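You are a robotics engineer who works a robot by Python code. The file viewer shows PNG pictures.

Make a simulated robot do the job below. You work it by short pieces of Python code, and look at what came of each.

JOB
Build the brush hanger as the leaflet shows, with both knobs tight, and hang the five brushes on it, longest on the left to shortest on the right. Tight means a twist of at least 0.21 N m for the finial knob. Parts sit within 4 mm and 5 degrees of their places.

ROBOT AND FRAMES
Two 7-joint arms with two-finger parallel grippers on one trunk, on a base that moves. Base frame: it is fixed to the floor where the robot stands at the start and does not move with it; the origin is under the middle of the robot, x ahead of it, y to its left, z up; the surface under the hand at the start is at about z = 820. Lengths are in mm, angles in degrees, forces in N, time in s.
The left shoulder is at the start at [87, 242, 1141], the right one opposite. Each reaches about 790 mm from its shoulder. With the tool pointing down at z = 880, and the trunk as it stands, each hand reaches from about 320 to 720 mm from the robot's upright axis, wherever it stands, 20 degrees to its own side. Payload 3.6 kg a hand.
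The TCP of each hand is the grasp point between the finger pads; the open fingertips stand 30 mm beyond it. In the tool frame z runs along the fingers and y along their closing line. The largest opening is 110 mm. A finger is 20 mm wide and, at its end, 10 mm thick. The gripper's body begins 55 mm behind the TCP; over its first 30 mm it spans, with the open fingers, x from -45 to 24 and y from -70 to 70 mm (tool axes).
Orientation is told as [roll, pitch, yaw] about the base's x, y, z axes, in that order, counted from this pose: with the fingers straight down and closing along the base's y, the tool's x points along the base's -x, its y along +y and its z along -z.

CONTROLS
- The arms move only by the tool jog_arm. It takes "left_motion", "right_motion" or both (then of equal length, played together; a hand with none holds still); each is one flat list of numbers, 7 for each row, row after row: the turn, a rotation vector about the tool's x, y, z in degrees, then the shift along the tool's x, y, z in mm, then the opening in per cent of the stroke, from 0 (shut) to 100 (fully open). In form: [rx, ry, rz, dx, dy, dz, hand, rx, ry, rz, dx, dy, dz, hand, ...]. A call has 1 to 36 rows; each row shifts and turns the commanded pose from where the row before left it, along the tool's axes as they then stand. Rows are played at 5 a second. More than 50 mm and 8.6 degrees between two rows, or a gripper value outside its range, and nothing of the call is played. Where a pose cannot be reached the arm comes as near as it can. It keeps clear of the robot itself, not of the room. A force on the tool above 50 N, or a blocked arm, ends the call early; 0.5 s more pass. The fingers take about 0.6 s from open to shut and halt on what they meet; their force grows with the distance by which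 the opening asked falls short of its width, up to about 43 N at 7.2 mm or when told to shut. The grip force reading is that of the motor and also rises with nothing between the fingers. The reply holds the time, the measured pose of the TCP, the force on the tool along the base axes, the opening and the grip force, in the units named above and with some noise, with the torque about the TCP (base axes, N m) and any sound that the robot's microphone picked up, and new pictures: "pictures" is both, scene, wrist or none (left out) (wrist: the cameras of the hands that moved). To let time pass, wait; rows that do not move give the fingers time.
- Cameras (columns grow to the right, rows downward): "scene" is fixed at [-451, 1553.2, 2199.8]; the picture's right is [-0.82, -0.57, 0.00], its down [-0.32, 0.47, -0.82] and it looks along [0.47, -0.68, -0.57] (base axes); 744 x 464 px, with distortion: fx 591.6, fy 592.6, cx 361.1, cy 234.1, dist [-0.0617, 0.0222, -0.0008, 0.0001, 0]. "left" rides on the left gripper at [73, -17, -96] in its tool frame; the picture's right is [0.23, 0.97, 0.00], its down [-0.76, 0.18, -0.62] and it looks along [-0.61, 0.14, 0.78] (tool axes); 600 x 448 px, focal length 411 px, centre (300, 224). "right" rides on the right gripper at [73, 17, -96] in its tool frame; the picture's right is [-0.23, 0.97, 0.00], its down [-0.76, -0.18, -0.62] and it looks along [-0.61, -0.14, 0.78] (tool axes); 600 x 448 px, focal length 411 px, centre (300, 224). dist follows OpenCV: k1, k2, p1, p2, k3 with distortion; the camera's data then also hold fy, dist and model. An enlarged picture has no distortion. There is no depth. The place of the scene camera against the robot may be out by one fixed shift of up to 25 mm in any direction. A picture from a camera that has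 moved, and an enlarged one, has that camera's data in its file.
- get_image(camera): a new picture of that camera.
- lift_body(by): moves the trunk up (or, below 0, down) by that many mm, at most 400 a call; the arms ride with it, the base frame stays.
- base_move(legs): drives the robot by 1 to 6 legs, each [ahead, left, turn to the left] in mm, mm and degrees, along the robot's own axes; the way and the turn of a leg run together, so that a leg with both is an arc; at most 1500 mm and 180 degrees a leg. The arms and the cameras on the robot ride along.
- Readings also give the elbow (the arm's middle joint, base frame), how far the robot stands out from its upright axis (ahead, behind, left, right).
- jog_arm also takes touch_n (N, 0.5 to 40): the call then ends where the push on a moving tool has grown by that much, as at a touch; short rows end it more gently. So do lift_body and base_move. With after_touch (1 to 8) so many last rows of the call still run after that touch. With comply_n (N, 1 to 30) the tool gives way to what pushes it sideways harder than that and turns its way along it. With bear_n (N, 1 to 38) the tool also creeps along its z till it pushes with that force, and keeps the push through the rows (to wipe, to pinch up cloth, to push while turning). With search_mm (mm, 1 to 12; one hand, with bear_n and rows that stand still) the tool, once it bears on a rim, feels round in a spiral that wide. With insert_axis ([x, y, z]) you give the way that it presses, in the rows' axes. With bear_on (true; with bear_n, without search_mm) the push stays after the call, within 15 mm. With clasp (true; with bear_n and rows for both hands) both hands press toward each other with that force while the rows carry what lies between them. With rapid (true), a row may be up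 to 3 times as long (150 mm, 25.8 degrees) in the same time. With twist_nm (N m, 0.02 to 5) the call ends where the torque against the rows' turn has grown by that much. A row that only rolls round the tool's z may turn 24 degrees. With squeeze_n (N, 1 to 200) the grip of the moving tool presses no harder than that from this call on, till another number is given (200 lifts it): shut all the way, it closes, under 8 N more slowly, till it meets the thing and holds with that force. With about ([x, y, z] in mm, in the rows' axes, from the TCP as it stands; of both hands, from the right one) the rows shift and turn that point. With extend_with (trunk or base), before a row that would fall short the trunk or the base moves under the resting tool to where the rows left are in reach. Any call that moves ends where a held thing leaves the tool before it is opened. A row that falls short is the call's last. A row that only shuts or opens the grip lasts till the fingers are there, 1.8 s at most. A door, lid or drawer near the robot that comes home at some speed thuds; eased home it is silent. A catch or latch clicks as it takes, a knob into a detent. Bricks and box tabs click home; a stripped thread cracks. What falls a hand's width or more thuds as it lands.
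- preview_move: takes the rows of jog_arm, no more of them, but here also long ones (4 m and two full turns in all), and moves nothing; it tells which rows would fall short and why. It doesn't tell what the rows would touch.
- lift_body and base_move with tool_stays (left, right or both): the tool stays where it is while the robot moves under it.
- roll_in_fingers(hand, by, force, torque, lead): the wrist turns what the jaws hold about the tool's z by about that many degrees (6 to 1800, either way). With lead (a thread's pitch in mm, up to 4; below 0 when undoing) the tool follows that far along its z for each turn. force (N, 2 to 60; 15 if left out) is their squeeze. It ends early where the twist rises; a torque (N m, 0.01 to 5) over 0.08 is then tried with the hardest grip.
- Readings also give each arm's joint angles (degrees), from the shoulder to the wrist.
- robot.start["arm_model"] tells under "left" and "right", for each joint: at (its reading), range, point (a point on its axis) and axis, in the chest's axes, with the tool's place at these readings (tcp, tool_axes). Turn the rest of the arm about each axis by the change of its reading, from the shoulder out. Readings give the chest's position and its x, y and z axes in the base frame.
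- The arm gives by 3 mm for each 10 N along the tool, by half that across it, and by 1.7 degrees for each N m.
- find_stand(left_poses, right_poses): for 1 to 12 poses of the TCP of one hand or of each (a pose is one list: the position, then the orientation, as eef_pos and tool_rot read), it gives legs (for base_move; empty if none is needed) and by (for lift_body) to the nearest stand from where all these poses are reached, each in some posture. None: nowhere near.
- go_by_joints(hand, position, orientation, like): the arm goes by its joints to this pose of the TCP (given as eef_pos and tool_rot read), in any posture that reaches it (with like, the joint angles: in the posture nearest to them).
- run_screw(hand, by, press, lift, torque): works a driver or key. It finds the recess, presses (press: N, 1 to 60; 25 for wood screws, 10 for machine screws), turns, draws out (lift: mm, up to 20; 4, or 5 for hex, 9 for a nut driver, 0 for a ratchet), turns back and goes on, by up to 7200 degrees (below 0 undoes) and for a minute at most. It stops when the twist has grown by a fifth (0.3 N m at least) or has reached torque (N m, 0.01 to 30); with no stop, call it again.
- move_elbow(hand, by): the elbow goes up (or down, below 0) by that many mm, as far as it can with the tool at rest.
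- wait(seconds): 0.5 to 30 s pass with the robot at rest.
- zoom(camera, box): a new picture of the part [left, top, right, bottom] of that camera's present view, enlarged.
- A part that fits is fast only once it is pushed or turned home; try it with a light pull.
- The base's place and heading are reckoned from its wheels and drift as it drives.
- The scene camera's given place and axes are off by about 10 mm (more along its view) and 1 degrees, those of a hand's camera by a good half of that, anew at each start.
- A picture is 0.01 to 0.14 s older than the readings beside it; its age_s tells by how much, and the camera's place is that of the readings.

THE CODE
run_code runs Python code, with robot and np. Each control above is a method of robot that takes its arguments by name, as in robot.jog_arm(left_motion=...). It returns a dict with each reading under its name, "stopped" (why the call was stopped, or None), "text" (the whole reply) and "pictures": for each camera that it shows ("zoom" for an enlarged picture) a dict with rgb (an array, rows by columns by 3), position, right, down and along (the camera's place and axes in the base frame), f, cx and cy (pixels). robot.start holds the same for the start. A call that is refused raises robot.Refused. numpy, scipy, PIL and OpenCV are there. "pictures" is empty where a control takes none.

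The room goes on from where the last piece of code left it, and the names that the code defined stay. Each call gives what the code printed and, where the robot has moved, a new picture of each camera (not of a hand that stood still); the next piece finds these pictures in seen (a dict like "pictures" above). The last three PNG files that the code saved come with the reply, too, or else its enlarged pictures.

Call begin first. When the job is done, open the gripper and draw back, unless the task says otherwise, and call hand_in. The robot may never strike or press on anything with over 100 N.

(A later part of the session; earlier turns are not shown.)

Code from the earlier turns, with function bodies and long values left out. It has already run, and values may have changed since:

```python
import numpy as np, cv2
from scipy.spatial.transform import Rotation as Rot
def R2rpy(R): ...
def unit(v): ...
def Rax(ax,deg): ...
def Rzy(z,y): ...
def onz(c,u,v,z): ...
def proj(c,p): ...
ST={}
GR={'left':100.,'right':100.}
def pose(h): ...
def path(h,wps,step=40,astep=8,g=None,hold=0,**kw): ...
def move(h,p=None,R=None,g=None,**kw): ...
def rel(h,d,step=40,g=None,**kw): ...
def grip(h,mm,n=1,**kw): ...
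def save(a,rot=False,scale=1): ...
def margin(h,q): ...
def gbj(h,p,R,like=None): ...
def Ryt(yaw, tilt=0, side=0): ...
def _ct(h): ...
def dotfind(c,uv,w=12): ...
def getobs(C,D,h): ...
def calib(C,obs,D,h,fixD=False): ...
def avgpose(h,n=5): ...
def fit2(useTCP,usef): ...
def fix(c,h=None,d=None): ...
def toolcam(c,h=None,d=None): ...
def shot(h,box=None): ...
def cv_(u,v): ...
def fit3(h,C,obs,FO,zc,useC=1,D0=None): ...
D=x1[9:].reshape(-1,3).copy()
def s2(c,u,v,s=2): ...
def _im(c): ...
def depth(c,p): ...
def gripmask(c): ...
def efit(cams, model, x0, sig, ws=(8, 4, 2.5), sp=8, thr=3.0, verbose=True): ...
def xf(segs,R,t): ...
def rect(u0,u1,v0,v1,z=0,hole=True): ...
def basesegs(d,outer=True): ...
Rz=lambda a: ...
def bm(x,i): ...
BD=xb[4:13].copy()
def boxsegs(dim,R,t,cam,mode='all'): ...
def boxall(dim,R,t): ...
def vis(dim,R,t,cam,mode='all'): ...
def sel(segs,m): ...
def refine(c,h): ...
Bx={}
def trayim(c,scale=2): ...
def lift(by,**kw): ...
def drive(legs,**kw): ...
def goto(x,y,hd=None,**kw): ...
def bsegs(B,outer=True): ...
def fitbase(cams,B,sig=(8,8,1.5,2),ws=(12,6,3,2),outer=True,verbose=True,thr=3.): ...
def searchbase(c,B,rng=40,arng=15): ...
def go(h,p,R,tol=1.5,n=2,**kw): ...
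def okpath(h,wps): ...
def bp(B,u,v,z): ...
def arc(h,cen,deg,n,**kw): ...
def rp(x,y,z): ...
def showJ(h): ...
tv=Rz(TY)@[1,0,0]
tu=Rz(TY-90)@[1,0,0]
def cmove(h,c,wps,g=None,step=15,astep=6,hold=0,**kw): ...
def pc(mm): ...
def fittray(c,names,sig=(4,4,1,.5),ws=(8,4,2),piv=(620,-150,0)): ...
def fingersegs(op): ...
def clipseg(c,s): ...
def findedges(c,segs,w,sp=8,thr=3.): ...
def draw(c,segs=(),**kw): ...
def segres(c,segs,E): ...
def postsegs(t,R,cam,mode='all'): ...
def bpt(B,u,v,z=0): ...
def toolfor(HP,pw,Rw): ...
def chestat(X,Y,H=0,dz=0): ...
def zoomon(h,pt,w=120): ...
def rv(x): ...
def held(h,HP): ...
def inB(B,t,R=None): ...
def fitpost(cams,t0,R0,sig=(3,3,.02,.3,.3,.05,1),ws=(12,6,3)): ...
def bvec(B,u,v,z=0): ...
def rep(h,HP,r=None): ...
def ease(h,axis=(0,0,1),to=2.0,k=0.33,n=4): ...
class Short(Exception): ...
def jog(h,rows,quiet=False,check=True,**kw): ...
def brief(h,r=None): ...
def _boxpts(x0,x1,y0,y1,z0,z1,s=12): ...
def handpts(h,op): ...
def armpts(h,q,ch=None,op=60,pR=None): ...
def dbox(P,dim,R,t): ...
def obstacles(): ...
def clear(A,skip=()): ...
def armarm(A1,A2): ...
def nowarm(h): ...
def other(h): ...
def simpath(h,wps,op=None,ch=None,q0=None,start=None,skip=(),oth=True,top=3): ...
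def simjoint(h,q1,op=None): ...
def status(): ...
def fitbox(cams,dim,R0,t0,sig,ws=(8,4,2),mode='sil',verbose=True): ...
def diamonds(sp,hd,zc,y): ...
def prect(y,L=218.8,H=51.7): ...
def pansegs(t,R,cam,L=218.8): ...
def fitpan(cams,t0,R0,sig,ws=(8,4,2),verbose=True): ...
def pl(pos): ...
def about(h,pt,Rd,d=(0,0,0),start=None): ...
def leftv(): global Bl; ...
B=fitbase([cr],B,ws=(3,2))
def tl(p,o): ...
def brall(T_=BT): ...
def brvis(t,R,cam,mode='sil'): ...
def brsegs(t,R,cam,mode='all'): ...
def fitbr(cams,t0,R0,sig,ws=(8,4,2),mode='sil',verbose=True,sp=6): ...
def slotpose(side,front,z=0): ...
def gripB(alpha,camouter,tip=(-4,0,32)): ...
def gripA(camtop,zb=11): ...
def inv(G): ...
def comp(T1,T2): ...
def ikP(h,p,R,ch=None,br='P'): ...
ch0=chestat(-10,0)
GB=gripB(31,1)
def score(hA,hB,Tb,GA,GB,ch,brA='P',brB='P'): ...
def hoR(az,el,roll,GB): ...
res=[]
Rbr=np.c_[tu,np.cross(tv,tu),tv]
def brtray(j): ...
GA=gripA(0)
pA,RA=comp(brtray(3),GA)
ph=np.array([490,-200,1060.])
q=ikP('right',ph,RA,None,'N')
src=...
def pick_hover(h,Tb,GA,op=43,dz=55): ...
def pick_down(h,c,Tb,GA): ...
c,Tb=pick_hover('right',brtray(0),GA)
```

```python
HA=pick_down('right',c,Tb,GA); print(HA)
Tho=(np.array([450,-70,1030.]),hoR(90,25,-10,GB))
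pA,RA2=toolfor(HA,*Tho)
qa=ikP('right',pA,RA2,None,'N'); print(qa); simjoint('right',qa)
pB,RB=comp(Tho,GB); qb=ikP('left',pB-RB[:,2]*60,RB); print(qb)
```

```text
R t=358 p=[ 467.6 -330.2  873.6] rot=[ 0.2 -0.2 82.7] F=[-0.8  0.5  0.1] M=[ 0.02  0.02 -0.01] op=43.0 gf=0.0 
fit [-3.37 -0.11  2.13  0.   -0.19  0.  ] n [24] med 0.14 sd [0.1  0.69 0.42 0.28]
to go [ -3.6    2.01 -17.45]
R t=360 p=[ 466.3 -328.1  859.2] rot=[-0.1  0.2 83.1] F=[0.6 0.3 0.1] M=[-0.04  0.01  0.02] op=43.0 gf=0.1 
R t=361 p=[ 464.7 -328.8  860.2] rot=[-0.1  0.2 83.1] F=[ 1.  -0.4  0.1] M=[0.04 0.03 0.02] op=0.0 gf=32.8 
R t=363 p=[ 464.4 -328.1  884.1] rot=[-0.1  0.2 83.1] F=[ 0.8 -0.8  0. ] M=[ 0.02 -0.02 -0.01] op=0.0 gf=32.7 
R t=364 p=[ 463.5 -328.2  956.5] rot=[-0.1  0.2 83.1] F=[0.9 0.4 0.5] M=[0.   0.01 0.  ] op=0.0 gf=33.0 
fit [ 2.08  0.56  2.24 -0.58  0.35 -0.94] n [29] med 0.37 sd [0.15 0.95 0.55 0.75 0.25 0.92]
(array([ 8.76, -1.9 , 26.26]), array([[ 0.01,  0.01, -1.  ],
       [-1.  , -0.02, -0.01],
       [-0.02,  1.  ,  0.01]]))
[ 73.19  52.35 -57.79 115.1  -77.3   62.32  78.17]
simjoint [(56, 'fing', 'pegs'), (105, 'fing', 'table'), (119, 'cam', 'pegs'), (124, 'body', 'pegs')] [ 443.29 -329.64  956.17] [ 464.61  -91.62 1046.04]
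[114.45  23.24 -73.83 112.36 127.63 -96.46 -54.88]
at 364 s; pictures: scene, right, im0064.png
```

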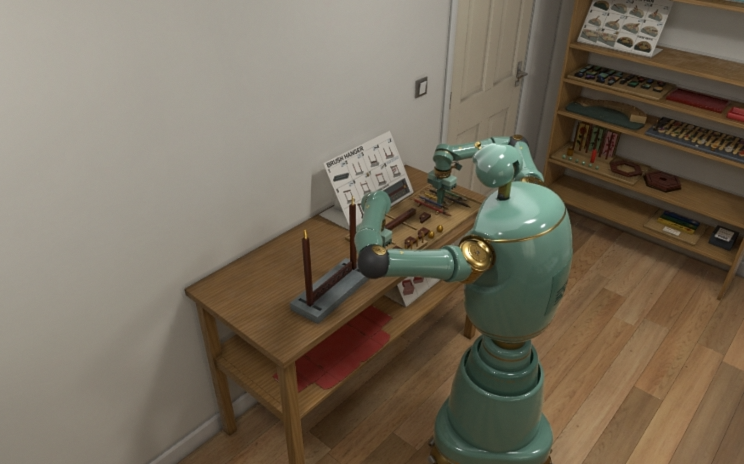

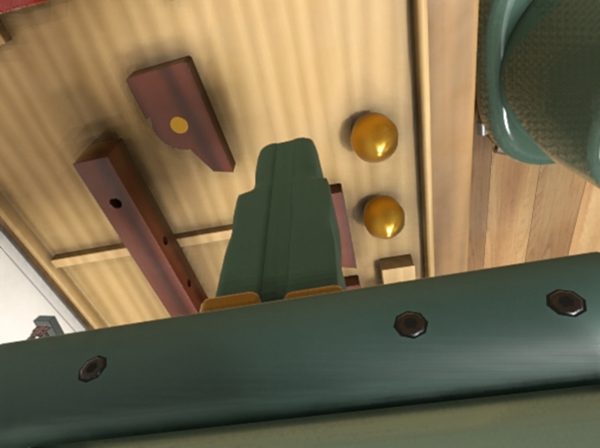

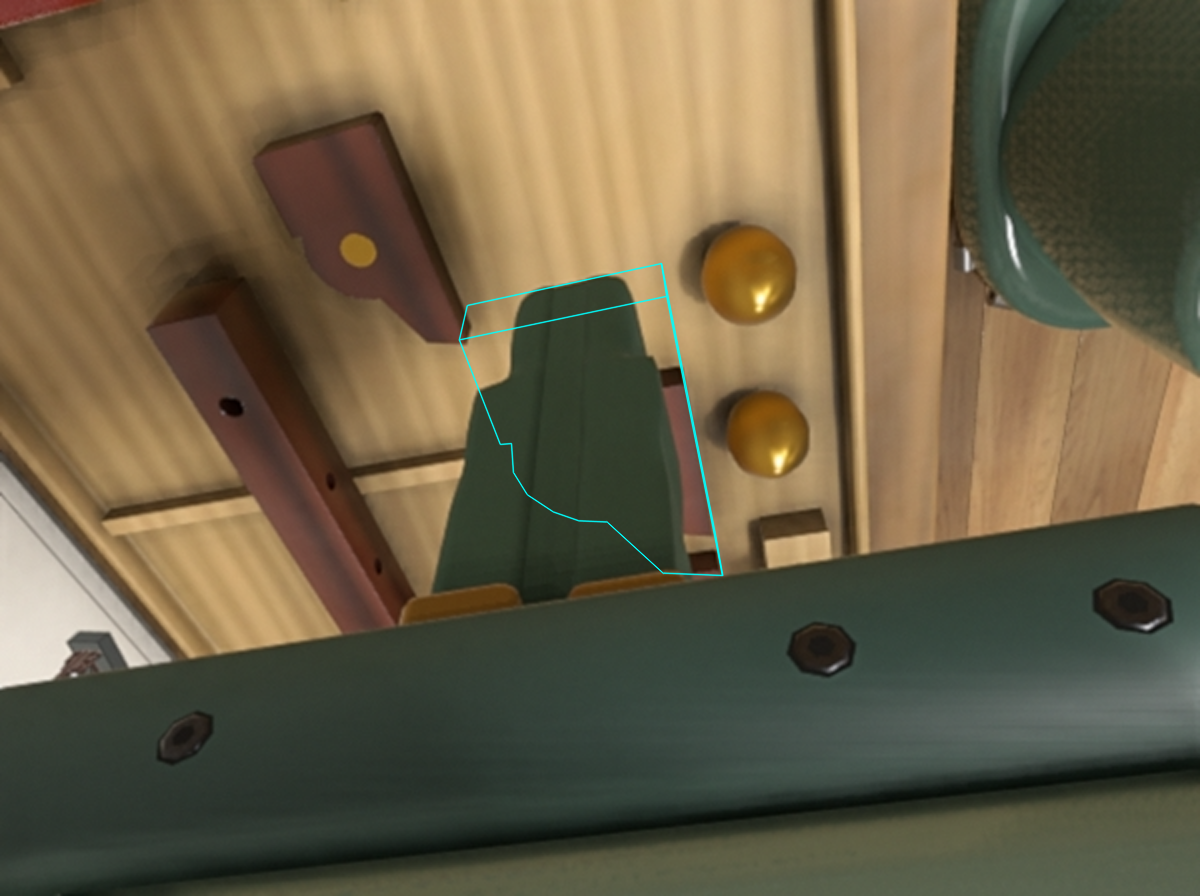

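```python
grip('right',60,n=2,quiet=True)
c=shot('right'); f=dotfind(c,(179,125),w=16); dpt=onz(c,*f,837.2); print(f,dpt)
e1=onz(c,190,57,836.7); e2=onz(c,233,171,836.7); zb=unit(e2-e1); print(np.degrees(np.arctan2(zb[1],zb[0])))
Rb=np.c_[np.cross([0,0,-1],zb),[0,0,-1],zb]; Tb=(dpt-Rb@np.array([1.5,-6.5,31.7]),Rb)
Tb=fitbr([c],*Tb,(2,.7,2,0,3,0),ws=(8,4,2)); print(Tb)
bx=Bx['bar']; print('bar centre line, u from bracket centre',(bx[:3]-Tb[0])@tu,'bar end v',(bx[:3]-tv*154-Tb[0])@tv)
cz=shot('right',[60,20,300,200]); save(draw(cz,brsegs(*Tb,cz)))
```

```text
[177.44 125.1 ] [ 535.42 -328.63  837.2 ]
82.75467751766186
fit [ 0.87  0.19 -0.01  0.   -2.28  0.  ] n [55] med 0.13 sd [0.21 0.49 0.18 0.26]
(array([ 531.98, -360.13,  830.51]), array([[ 1.  ,  0.  ,  0.09],
       [-0.09,  0.  ,  1.  ],
       [ 0.  , -1.  ,  0.  ]]))
bar centre line, u from bracket centre 50.17352299855563 bar end v 34.16106574688539
at 365 s; pictures: scene, right, im0065.png
```

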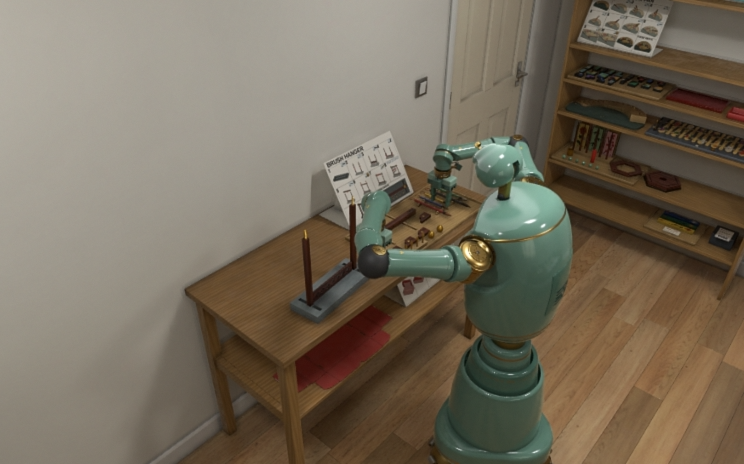

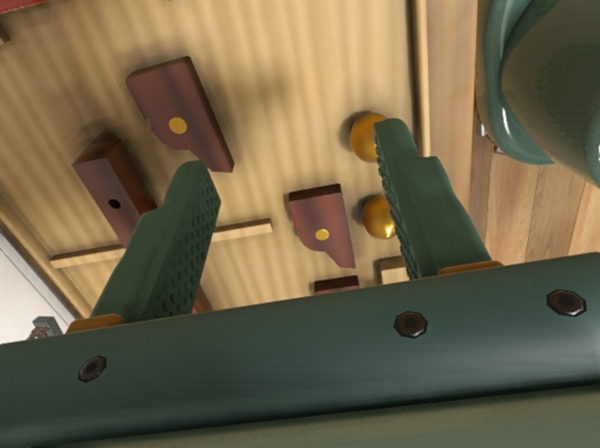

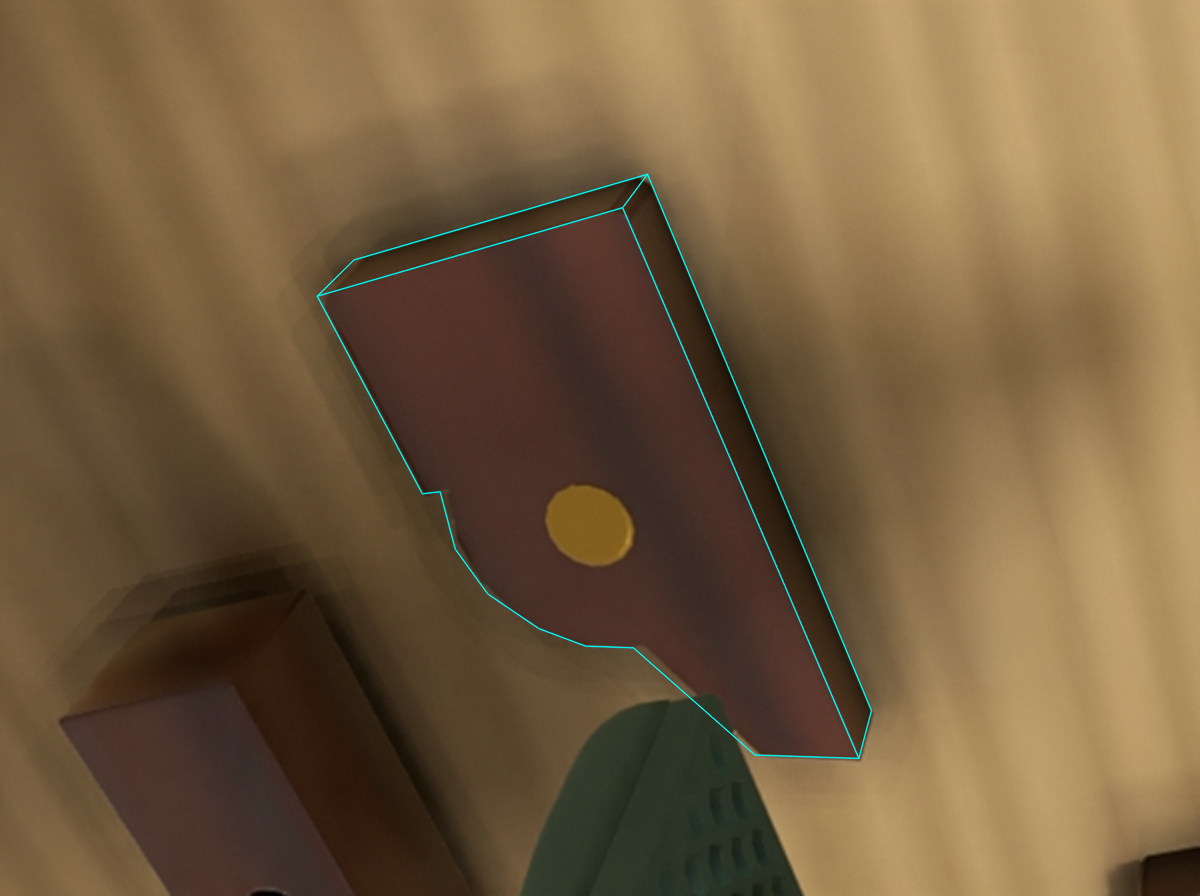

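```python
src=r'''
def slowclose(h,to,sq=8,step=1.5):
    op=GR[h]*1.1; n=max(1,int((op-to)/step)); rows=[[0]*6+[pc(max(0,o))] for o in np.linspace(op,to,n+1)[1:]]
    return jog(h,rows+[rows[-1]],squeeze_n=sq)
def pick_down(h,c,Tb,GA,sink=4):
    pA,RA=comp(Tb,GA)
    cmove(h,c,[(pA+[0,0,20],RA)],step=10,hold=2,touch_n=4)
    c=shot(h); dw=Tb[0]+Tb[1]@[1.5,-6.5,31.7]; f=dotfind(c,proj(c,dw),w=24)
    if f is not None:
        e=onz(c,*f,dw[2])-dw; print('dot shift',e)
        if np.linalg.norm(e)<4: Tb=(Tb[0]+e,Tb[1])
    pA,RA=comp(Tb,GA); print('to go',pA-c['tp'])
    r=cmove(h,c,[(pA+[0,0,14],RA),(pA-[0,0,sink+3],RA)],step=1.8,touch_n=2.5)
    print('floor at TCP z',pose(h)[0][2],'planned grip z',pA[2])
    if pose(h)[0][2]>pA[2]+2: return None
    rel(h,[0,0,1.3],quiet=True)
    return Tb
def pick_close(h,GA,w=35.9):
    jog(h,[[0]*6+[0]]*2,squeeze_n=6)
    if abs(ST[h+'_opening']-w)>2.5: print('BAD GRIP'); return None
    jog(h,[[0]*6+[0]]*2,squeeze_n=30)
    if abs(ST[h+'_opening']-w)>2.5: print('BAD GRIP'); return None
    rel(h,[0,0,25],step=8,touch_n=6,quiet=True); rel(h,[0,0,75],step=25,hold=2)
    tc=toolcam(shot(h)); HA=fitbr([tc],*inv(GA),(.5,1.5,2,1,.3,1),ws=(10,5,2.5)); save(draw(tc,brsegs(*HA,tc))); return HA
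'''
exec(src); open('/workdir/h17.py','w').write(src)
c,Tb=pick_hover('right',Tb,GA,op=44)
Tb2=pick_down('right',c,Tb,GA)
c=shot('right')
```

```text
sim right err 0.000 margin 41 q [  96.   53. -100.   86. -119.   91.  101.] [(82, 'body', 'table'), (107, 'cam', 'table'), (119, 'wrist', 'table')]
R t=366 p=[ 533.9 -349.4  913.5] rot=[-0.3 -0.1 85. ] F=[ 0.4  0.6 -0.1] M=[-0.02 -0.02  0.01] op=44.0 gf=0.0 
fit [-0.11  0.37 -1.02  0.   -0.04  0.  ] n [63] med 0.07 sd [0.08 0.39 0.19 0.19]
R t=368 p=[ 535.5 -351.3  879.5] rot=[ 0.2  0.1 84.9] F=[-0.2 -0.2  0.1] M=[-0.03  0.01  0.  ] op=44.0 gf=0.0 
dot shift [-0.5   0.32  0.  ]
to go [ -2.96   1.73 -22.56]
R t=372 p=[ 531.3 -348.9  854.6] rot=[-0.3 -0.3 84.9] F=[ 0.1  0.  -0.8] M=[-0.02  0.    0.03] op=44.0 gf=0.0 STOP: stopped in row 16 (right hand): the force on the tool changed by as much as was asked; the commanded pose now lies on the row's line, as far along as 
floor at TCP z 854.6 planned grip z 856.1406802435789
at 373 s; pictures: scene, right, im0066.png
```

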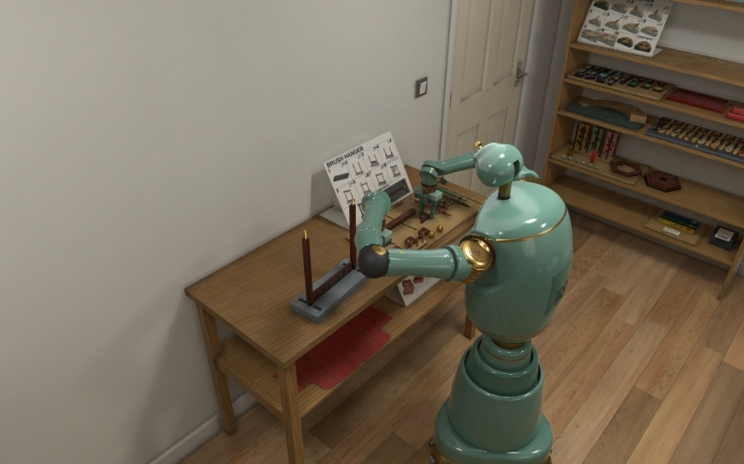

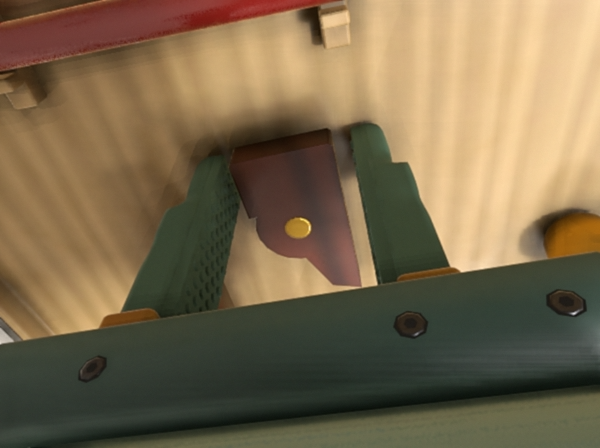

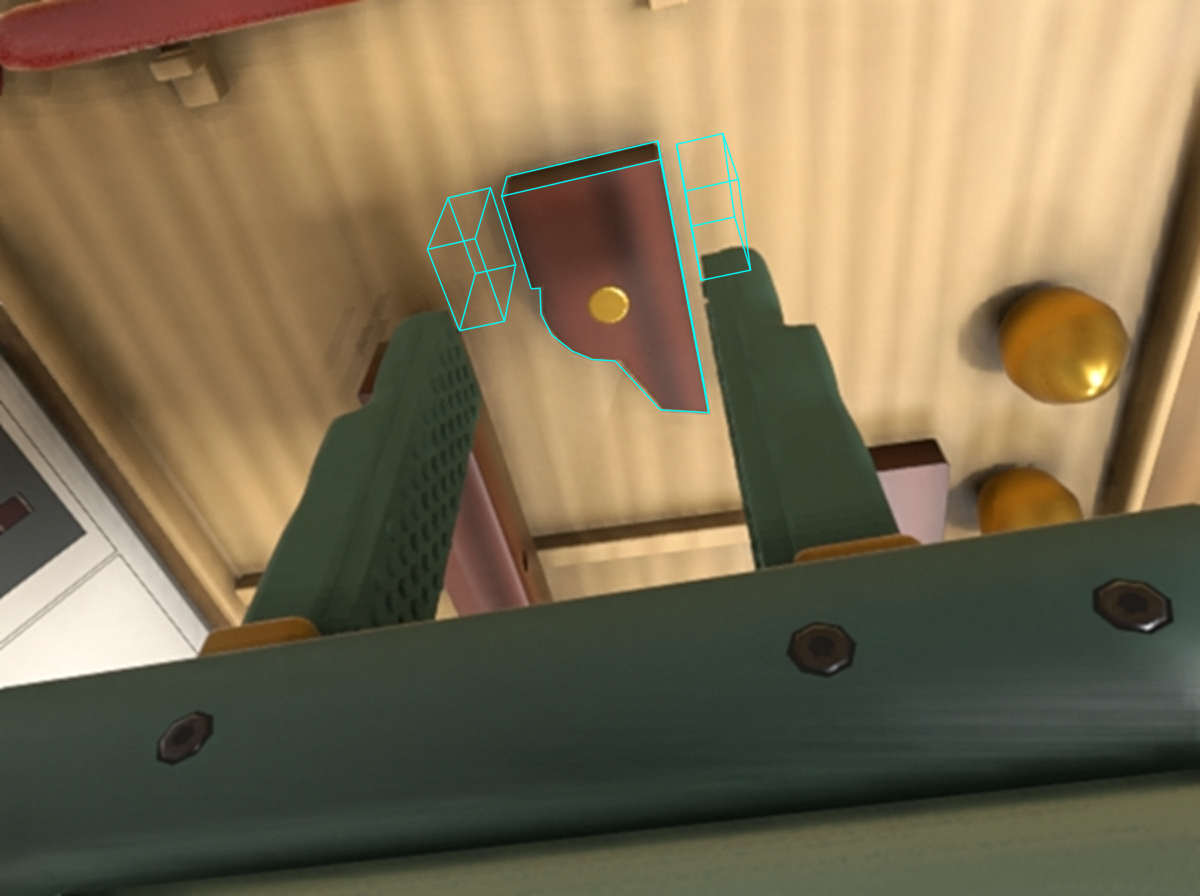

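```python
def centre(h,GA):
    tc=toolcam(shot(h)); t,R=inv(GA); dw=t+R@[1.5,-6.5,31.7]+[0,0,-1]; f=dotfind(tc,proj(tc,dw),w=30)
    if f is None: print('no dot'); return
    e=onz(tc,*f,dw[2])-dw; print('off in tool',e)
    if abs(e[1])>.6: jog(h,[[0,0,0,0,e[1],0,GR[h]],[0]*6+[GR[h]]],quiet=True)
centre('right',GA)
HA=pick_close('right',GA); print(HA)
```

```text
off in tool [ 0.61 -0.88  0.  ]
R t=374 p=[ 532.  -349.8  856.3] rot=[ 0.  -0.2 84.9] F=[-0.9 -0.1 -0.1] M=[-0.01  0.    0.03] op=35.6 gf=6.1 
R t=375 p=[ 532.1 -349.5  856.7] rot=[ 0.  -0.2 84.9] F=[-1.  -0.2 -0.4] M=[ 0.01 -0.01  0.03] op=34.8 gf=27.3 
R t=378 p=[ 531.  -349.6  957.6] rot=[ 0.  -0.2 84.9] F=[-0.1 -0.1  0.4] M=[0.03 0.04 0.  ] op=34.8 gf=27.6 
fit [ 0.4  -0.25  0.5  -0.31 -0.09  0.15] n [40] med 0.17 sd [0.19 0.58 0.35 0.56 0.26 0.67]
(array([10.5 , -0.45, 25.58]), array([[-0.  ,  0.01, -1.  ],
       [-1.  ,  0.  ,  0.  ],
       [ 0.  ,  1.  ,  0.01]]))
at 378 s; pictures: scene, right, im0067.png
```

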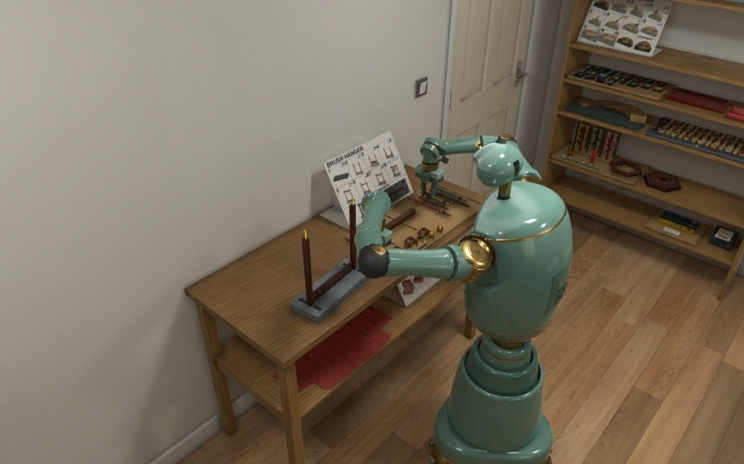

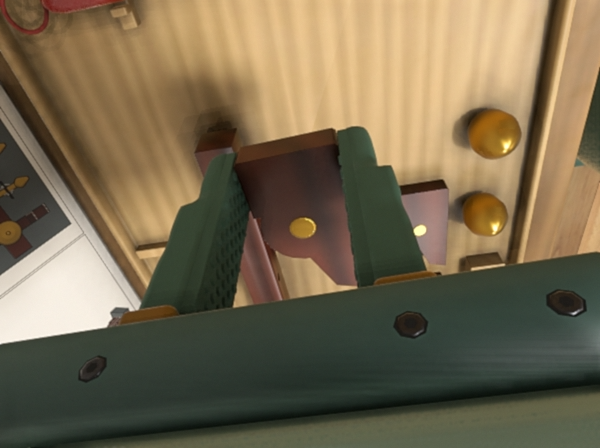

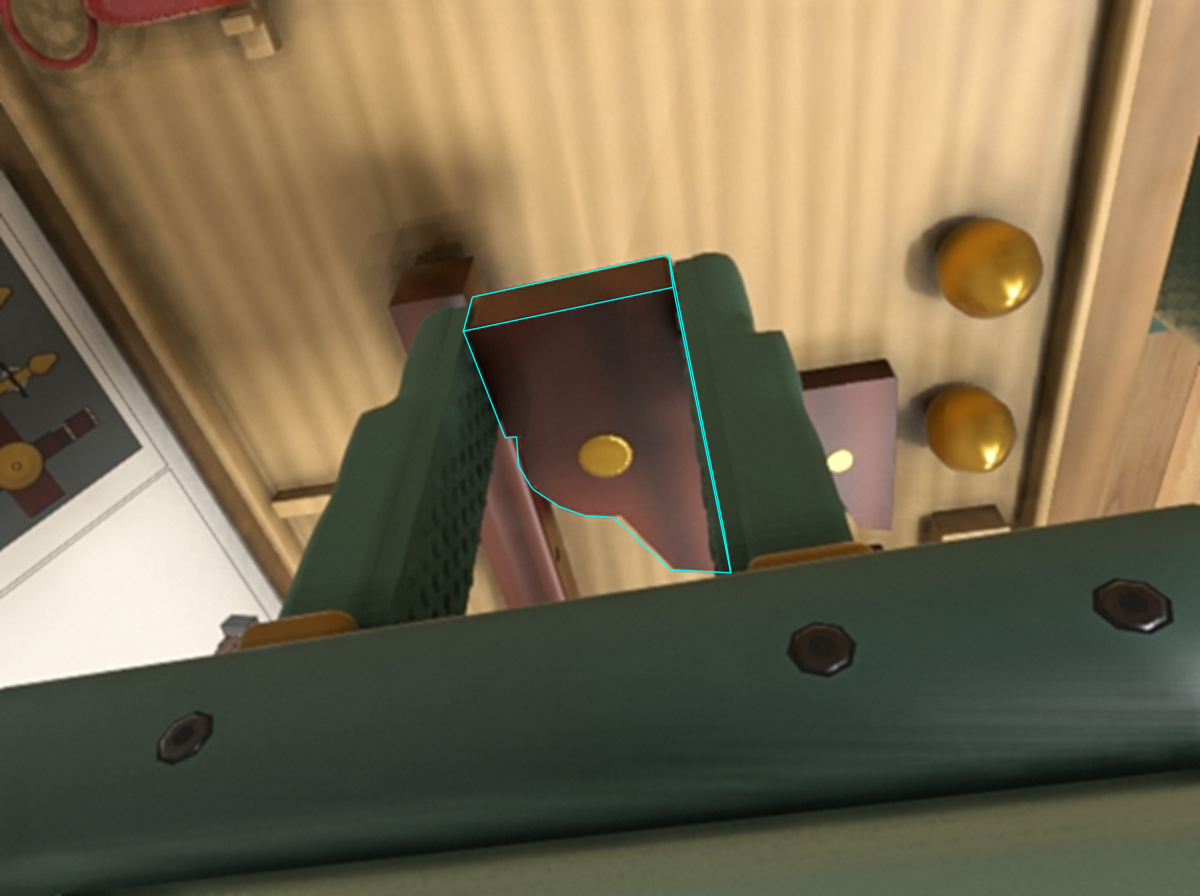

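```python
src=r'''
def tidy(H,G):
    return H
def ho_approach(hA,hB,HA,Tho,GB,brA='N',brB='P',via=None):
    pA,RA=toolfor(HA,*Tho); qa=ikP(hA,pA,RA,None,brA); simjoint(hA,qa); gbj(hA,pA,RA,qa)
    Tb=held(hA,HA); pB,RB=comp(Tb,GB)
    wps=(via or [])+[(pB-RB[:,2]*75,RB),(pB-RB[:,2]*45,RB)]; simpath(hB,wps+[(pB,RB)],op=30,top=4); path(hB,wps,g=pc(30),hold=2)
    c=shot(hB); t,R=held(hA,HA); save(draw(c,brsegs(t,R,c)))
def ho_take(hA,hB,HA,GB):
    pB,RB=comp(held(hA,HA),GB); r=go(hB,pB,RB,step=8,tol=1.3,touch_n=4)
    if r['stopped']: return None
    tc=toolcam(shot(hB)); t,R=comp(inv(pose(hB)),held(hA,HA))
    t1,R1=fitbr([tc],t,R,(1,2,1,.3,.3,.3),ws=(10,5,2.5)); off=(t1+R1@[0,0,38])[1]; print('off',off)
    if .7<abs(off)<4: jog(hB,[[0,0,0,0,off,0,GR[hB]],[0]*6+[GR[hB]]],quiet=True)
    jog(hB,[[0]*6+[0]]*2,squeeze_n=7); jog(hB,[[0]*6+[0]]*2,squeeze_n=200); brief(hA)
    if abs(ST[hB+'_opening']-11.7)>2: print('BAD GRIP'); return None
    t,R=comp(inv(pose(hB)),held(hA,HA)); return t,R
'''
exec(src); open('/workdir/h18.py','w').write(src)
ho_approach('right','left',HA,Tho,GB,via=[([430,120,1100],Ryt(-135,0))]); status()
```

```text
simjoint [(49, 'fing', 'pegs'), (97, 'fing', 'table'), (112, 'body', 'pegs'), (117, 'cam', 'pegs')] [ 442.83 -348.17  950.45] [ 530.6   -90.07 1047.63]
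R t=379 p=[ 444.7  -89.5 1047.8] rot=[-54.9 -43.3 154.5] F=[-0.2  0.   0.3] M=[-0.03 -0.02 -0.01] op=34.8 gf=27.6 
   J [ 72.3  52.4 -57.1 115.8 -78.1  61.3  79.5]
sim left err 0.000 margin 12 q [108.  20. -77. 111. 117. -92. -55.] [(14, 'fing', 'other fing'), (66, 'fing', 'other body'), (67, 'cam', 'postR'), (71, 'body', 'postR')]
L t=383 p=[ 413.5  -28.6 1116.6] rot=[  25.4    9.1 -175.3] F=[-0.9  0.6  0.1] M=[0.01 0.01 0.01] op=30.1 gf=0.0 
L t=383 p=[ 413.5  -28.6 1116.6] rot=[  25.4    9.1 -175.3] F=[-0.9  0.6  0.1] M=[0.01 0.01 0.01] op=30.1 gf=0.0 
   J left [ 106.3   20.6  -67.8  112.7  124.5 -104.2  -50.2] elbow [379.2, 319.6, 1180.6]
   clear [(114, 'cam', 'postR'), (133, 'upper', 'postL'), (139, 'fore', 'postR')]
R t=383 p=[ 445.2  -89.7 1047.4] rot=[-55.  -43.2 154.6] F=[-0.1 -0.1  0.1] M=[ 0.03  0.01 -0.01] op=34.8 gf=27.5 
   J right [ 72.2  52.4 -57.1 115.7 -78.1  61.3  79.4] elbow [267.2, -480.2, 1057.9]
   clear [(122, 'cam', 'pegs'), (131, 'fing', 'pegs'), (141, 'body', 'pegs')]
   arms [(46, 'fing', 'fing'), (57, 'fing', 'body')] robot [-9.4, -3.1, -1.0] [59.2, -1.6, 1145.4]
at 383 s; pictures: scene, right, left, im0068.png
```

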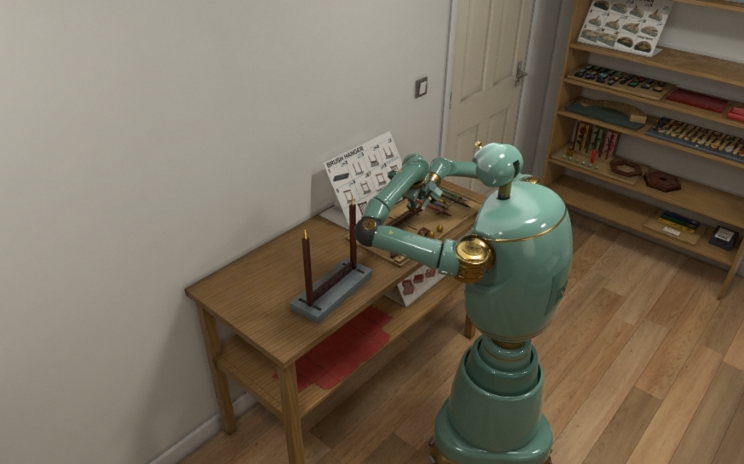

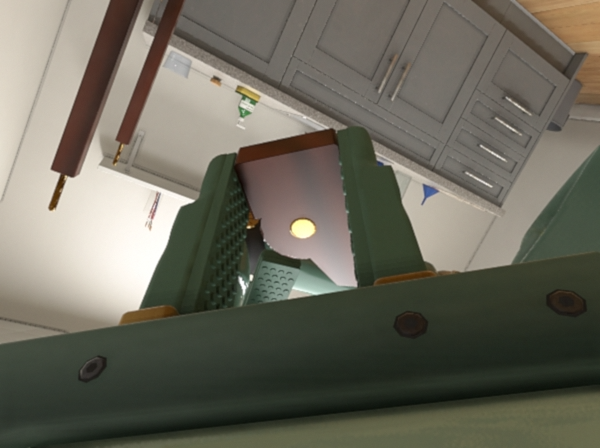

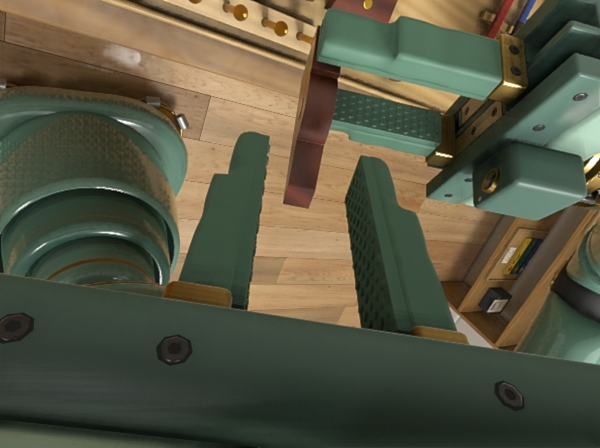

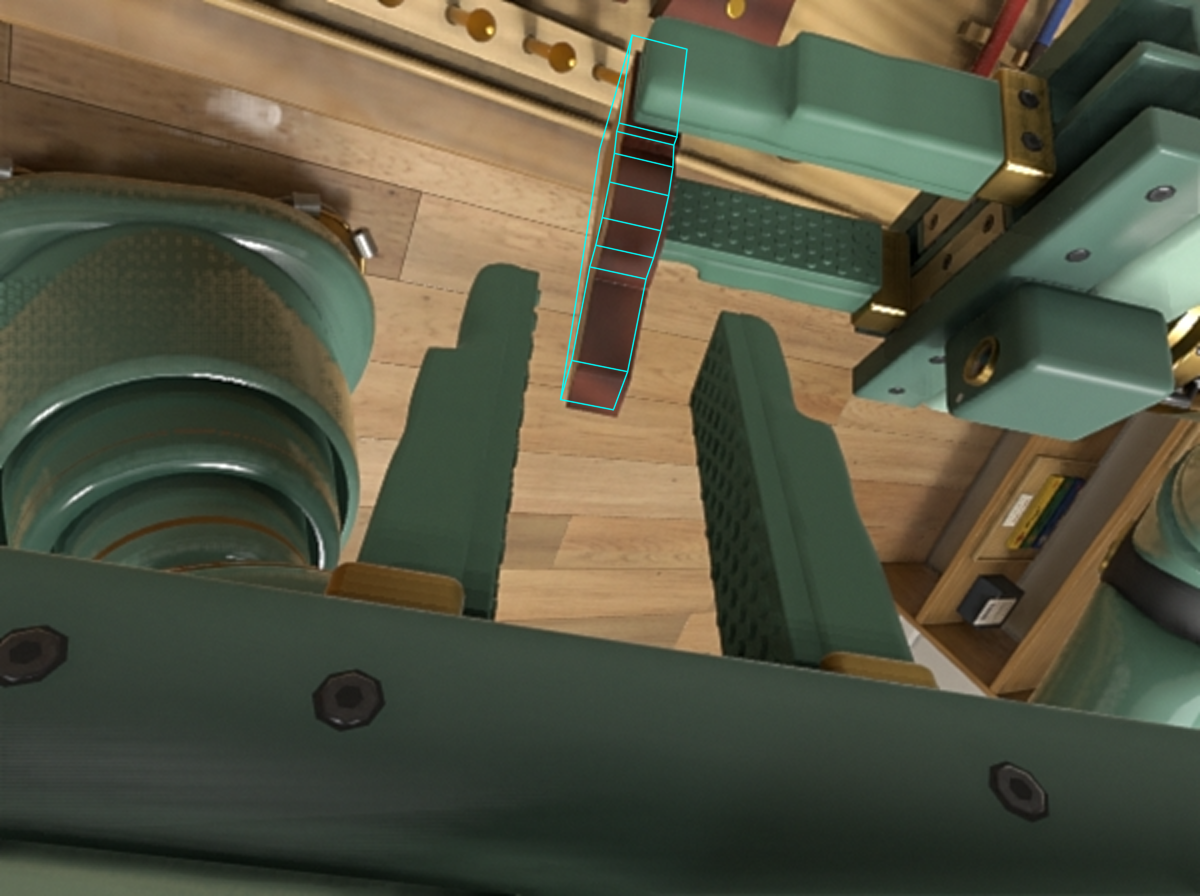

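```python
HB=ho_take('right','left',HA,GB); print(HB)
def ho_release(hA,hB,HB):
    cA=shot(hA)
    grip(hA,52,n=2,quiet=True); p,R=pose(hA); path(hA,[(p-R[:,2]*30,R),(p-R[:,2]*70,R)],step=15,hold=1)
    cA=shot(hA); cB=shot(hB); return cA,cB
if HB is not None:
    cA,cB=ho_release('right','left',HB)
    t,R=held('left',HB); t1,R1=fitbr([cA],t,R,(2,2,2,.5,1,.5),ws=(10,5,2.5)); save(draw(cA,brsegs(t1,R1,cA)))
    tc=toolcam(cB); H2=fitbr([tc],*HB,(1.5,1,1.5,.3,.5,.3),ws=(10,5,2.5)); print(H2); save(draw(tc,brsegs(*H2,tc)))
```

```text
L t=387 p=[ 425.4  -47.7 1075.9] rot=[  25.5    9.2 -175.5] F=[-0.6  0.2  0.6] M=[ 0.02  0.   -0.01] op=30.1 gf=0.0 
fit [-1.16 -1.45  0.21 -0.03 -0.03  0.25] n [57] med 0.13 sd [0.76 0.11 0.21 0.13 0.29 0.21]
off 1.6302977996435073
L t=389 p=[ 423.9  -49.8 1076. ] rot=[  25.6    9.2 -175.7] F=[-2.2  0.5  0.9] M=[ 0.02  0.07 -0.04] op=11.5 gf=15.4 
L t=390 p=[ 424.   -49.8 1076.1] rot=[  25.6    9.  -175.8] F=[-2.8  0.3  1. ] M=[0.02 0.03 0.02] op=10.6 gf=43.3 
R t=390 p=[ 445.1  -90.  1047.5] rot=[-54.7 -43.3 154.1] F=[ 2.6 -0.4 -1. ] M=[-0.04  0.06 -0.07] op=34.8 gf=26.8 
(array([19.19, -1.52, 54.61]), array([[ 0.86,  0.  , -0.52],
       [ 0.  , -1.  ,  0.  ],
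       [-0.52, -0.  , -0.86]]))
R t=392 p=[ 443.8 -153.9 1078.4] rot=[-54.7 -43.3 154.1] F=[-0.7 -0.1 -0.3] M=[ 0.   -0.02 -0.01] op=51.9 gf=0.0 
fit [-2.12  0.04  1.81  0.11  0.23 -0.06] n [50] med 0.09 sd [0.11 0.81 0.29 0.47 0.22 0.48]
fit [-2.8  -1.33  1.21 -0.17 -0.02  0.08] n [39] med 0.14 sd [0.5  0.12 0.43 0.14 0.48 0.21]
(array([16.17, -0.1 , 55.02]), array([[ 0.86,  0.  , -0.52],
       [-0.  , -1.  , -0.  ],
       [-0.52,  0.  , -0.86]]))
at 392 s; pictures: scene, right, left, im0069.png, im0070.png
```

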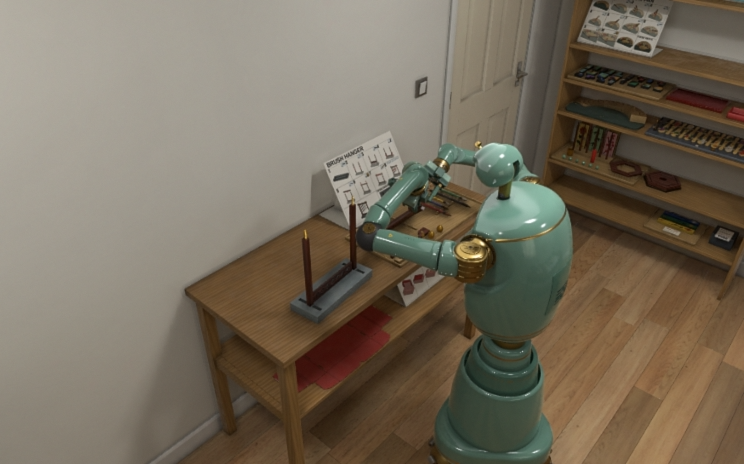

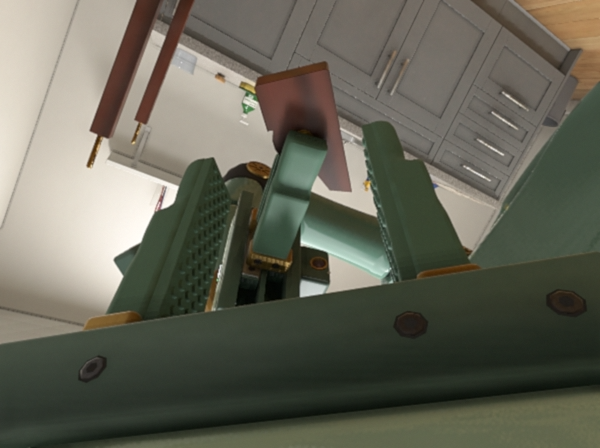

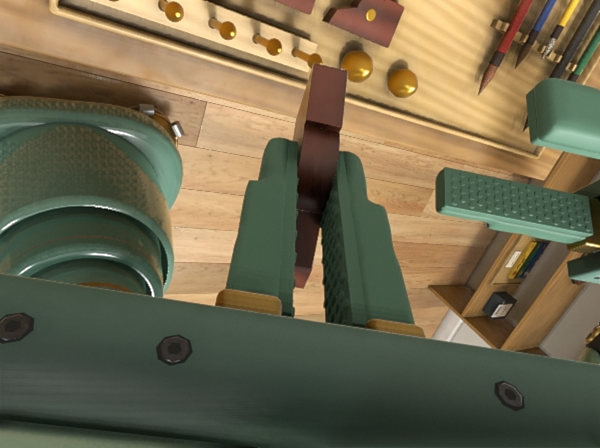

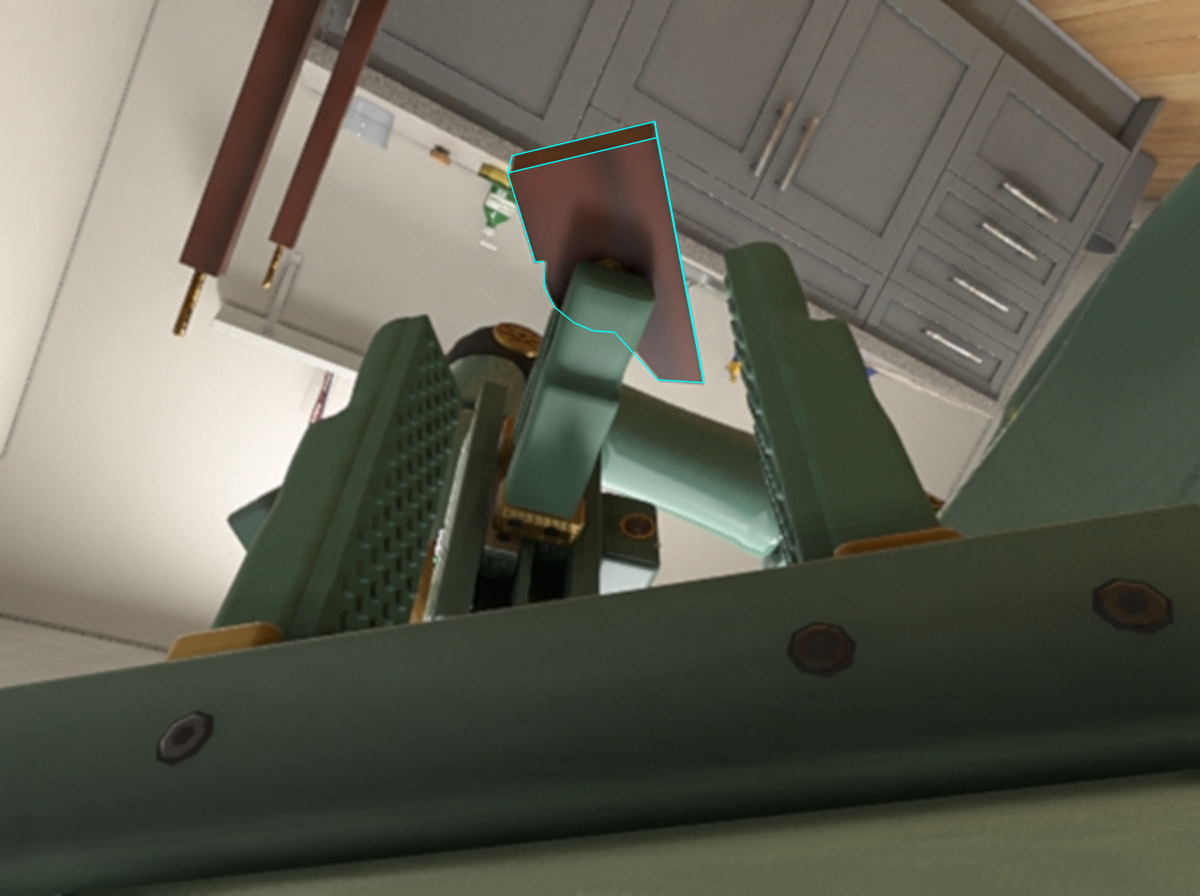

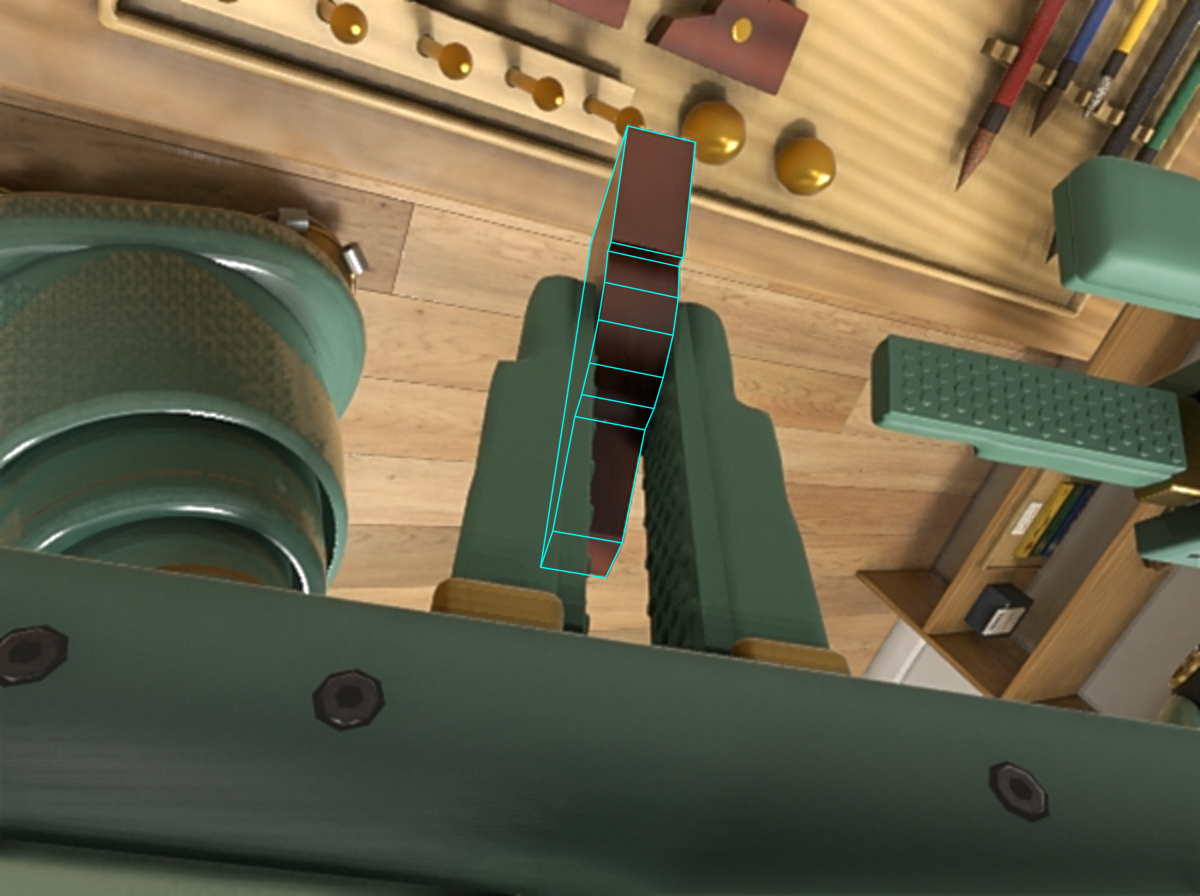

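```python
src=r'''
def merge(HB,H2,tw,Rw,hB):
    # H2: fit of the own camera; (tw,Rw): fit of the other camera in the room
    H3=comp(inv(pose(hB)),(tw,Rw)); t=(2*H2[0]+H3[0])/3; t[1]=H2[0][1]
    return t,Rot.from_matrix(np.array([H2[1],H3[1]])).mean().as_matrix()
def slotat(side,front,z,out=0):
    t,R=slotpose(side,front,z); return t+R[:,0]*out,R
def brcheck(h,HB,side,front,show=True,sig=(2,2,1,.3)):
    global B
    c=shot(h); 
    S0=basesegs(BD,True); Bf=fitbase([c],B,sig=sig,ws=(7,4,2),verbose=False)
    t,R=comp((c['tp'],c['tR']),HB); Bo=B; B=Bf; ts,Rs=slotpose(side,front,0); B=Bo
    e=Rs.T@(t-ts); a=np.degrees(Rot.from_matrix(Rs.T@R).as_rotvec()); print('foot in slot frame',e,a,'n',efit.n,'med %.2f'%efit.med,'B',Bf,'sd',efit.sd)
    if show: save(draw(c,bsegs(Bf)+brsegs(t,R,c)))
    return c,Bf,e,a
'''
exec(src); open('/workdir/h19.py','w').write(src)
HB=merge(HB,H2,t1,R1,'left'); print(HB)
move('right',[450,-260,1070],Ryt(100,0),quiet=True)
p,R=toolfor(HB,*slotat(1,1,50,45)); q=ikP('left',p,R); print(q); simjoint('left',q)
```

```text
(array([16.22, -0.1 , 54.76]), array([[ 0.86,  0.  , -0.51],
       [ 0.  , -1.  ,  0.  ],
       [-0.51, -0.  , -0.86]]))
[ 76.57  86.   -68.89 121.81  88.73 -74.64  60.41]
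simjoint [(5, 'body', 'postR'), (9, 'fing', 'postR'), (26, 'cam', 'postR'), (31, 'body', 'postL')] [423.98 -49.37 958.09] [ 520.98  399.45 1076.04]
at 395 s; pictures: scene, right
```

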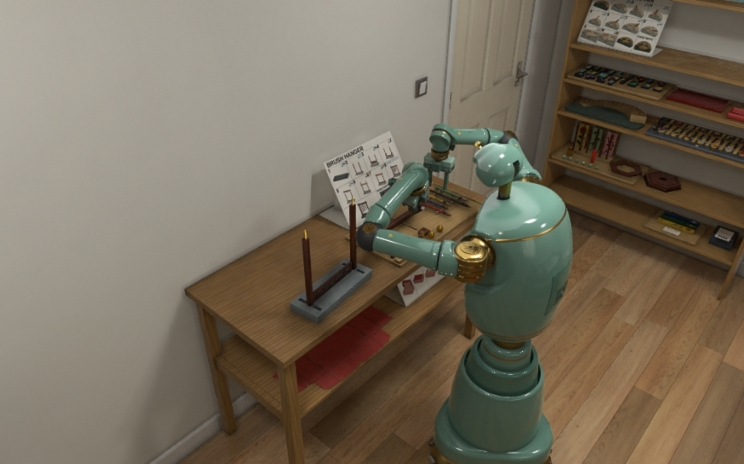

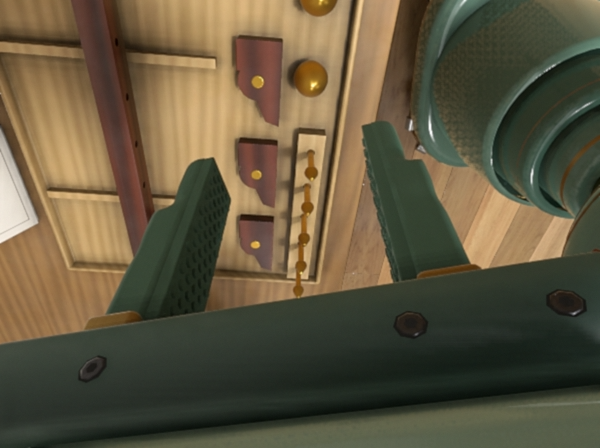

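```python
p2,R2=toolfor(HB,*slotat(1,1,14,3))
wps=[([400,40,1040],Ryt(-135,0)),([405,220,1010],Ryt(-70,0)),([440,390,980],Ryt(-10,-15)),(p,R),(p2,R2)]
simpath('left',wps+[toolfor(HB,*slotat(1,1,-12))],top=5)
path('left',wps[:-1],step=30); go('left',p2,R2,step=15,hold=2,touch_n=4); showJ('left'); print(clear(nowarm('left'))[:3])
c,Bf,e,a=brcheck('left',HB,1,1)
```

```text
sim left err 0.000 margin 18 q [ 66.  76. -66. 110.  79. -69.  57.] [(12, 'fing', 'postL'), (12, 'fing', 'slab'), (17, 'fing', 'panel'), (26, 'body', 'postL'), (87, 'cam', 'postR')]
L t=402 p=[480.1 397.8 959.7] rot=[ -0.2 -31.1  -1.2] F=[-0.1 -0.8  0.3] M=[-0.01  0.02  0.03] op=10.6 gf=43.0 
L t=405 p=[522.8 399.  921.2] rot=[  0.2 -31.   -1.6] F=[-0.1 -0.3  0.2] M=[-0.02 -0.03  0.  ] op=10.6 gf=42.7 
   J left [ 110.9   77.5 -113.2  111.6   82.5  -61.    58.8] elbow [177.4, 537.3, 1147.1]
[(15, 'fing', 'postL'), (21, 'fing', 'panel'), (29, 'body', 'postL')]
foot in slot frame [ 2.52  0.65 12.94] [-0.23  0.05 -0.06] n 93 med 0.08 B [566.87 274.38 852.3   88.41] sd [0.4  0.13 0.26 0.09]
at 405 s; pictures: scene, left, im0071.png
```

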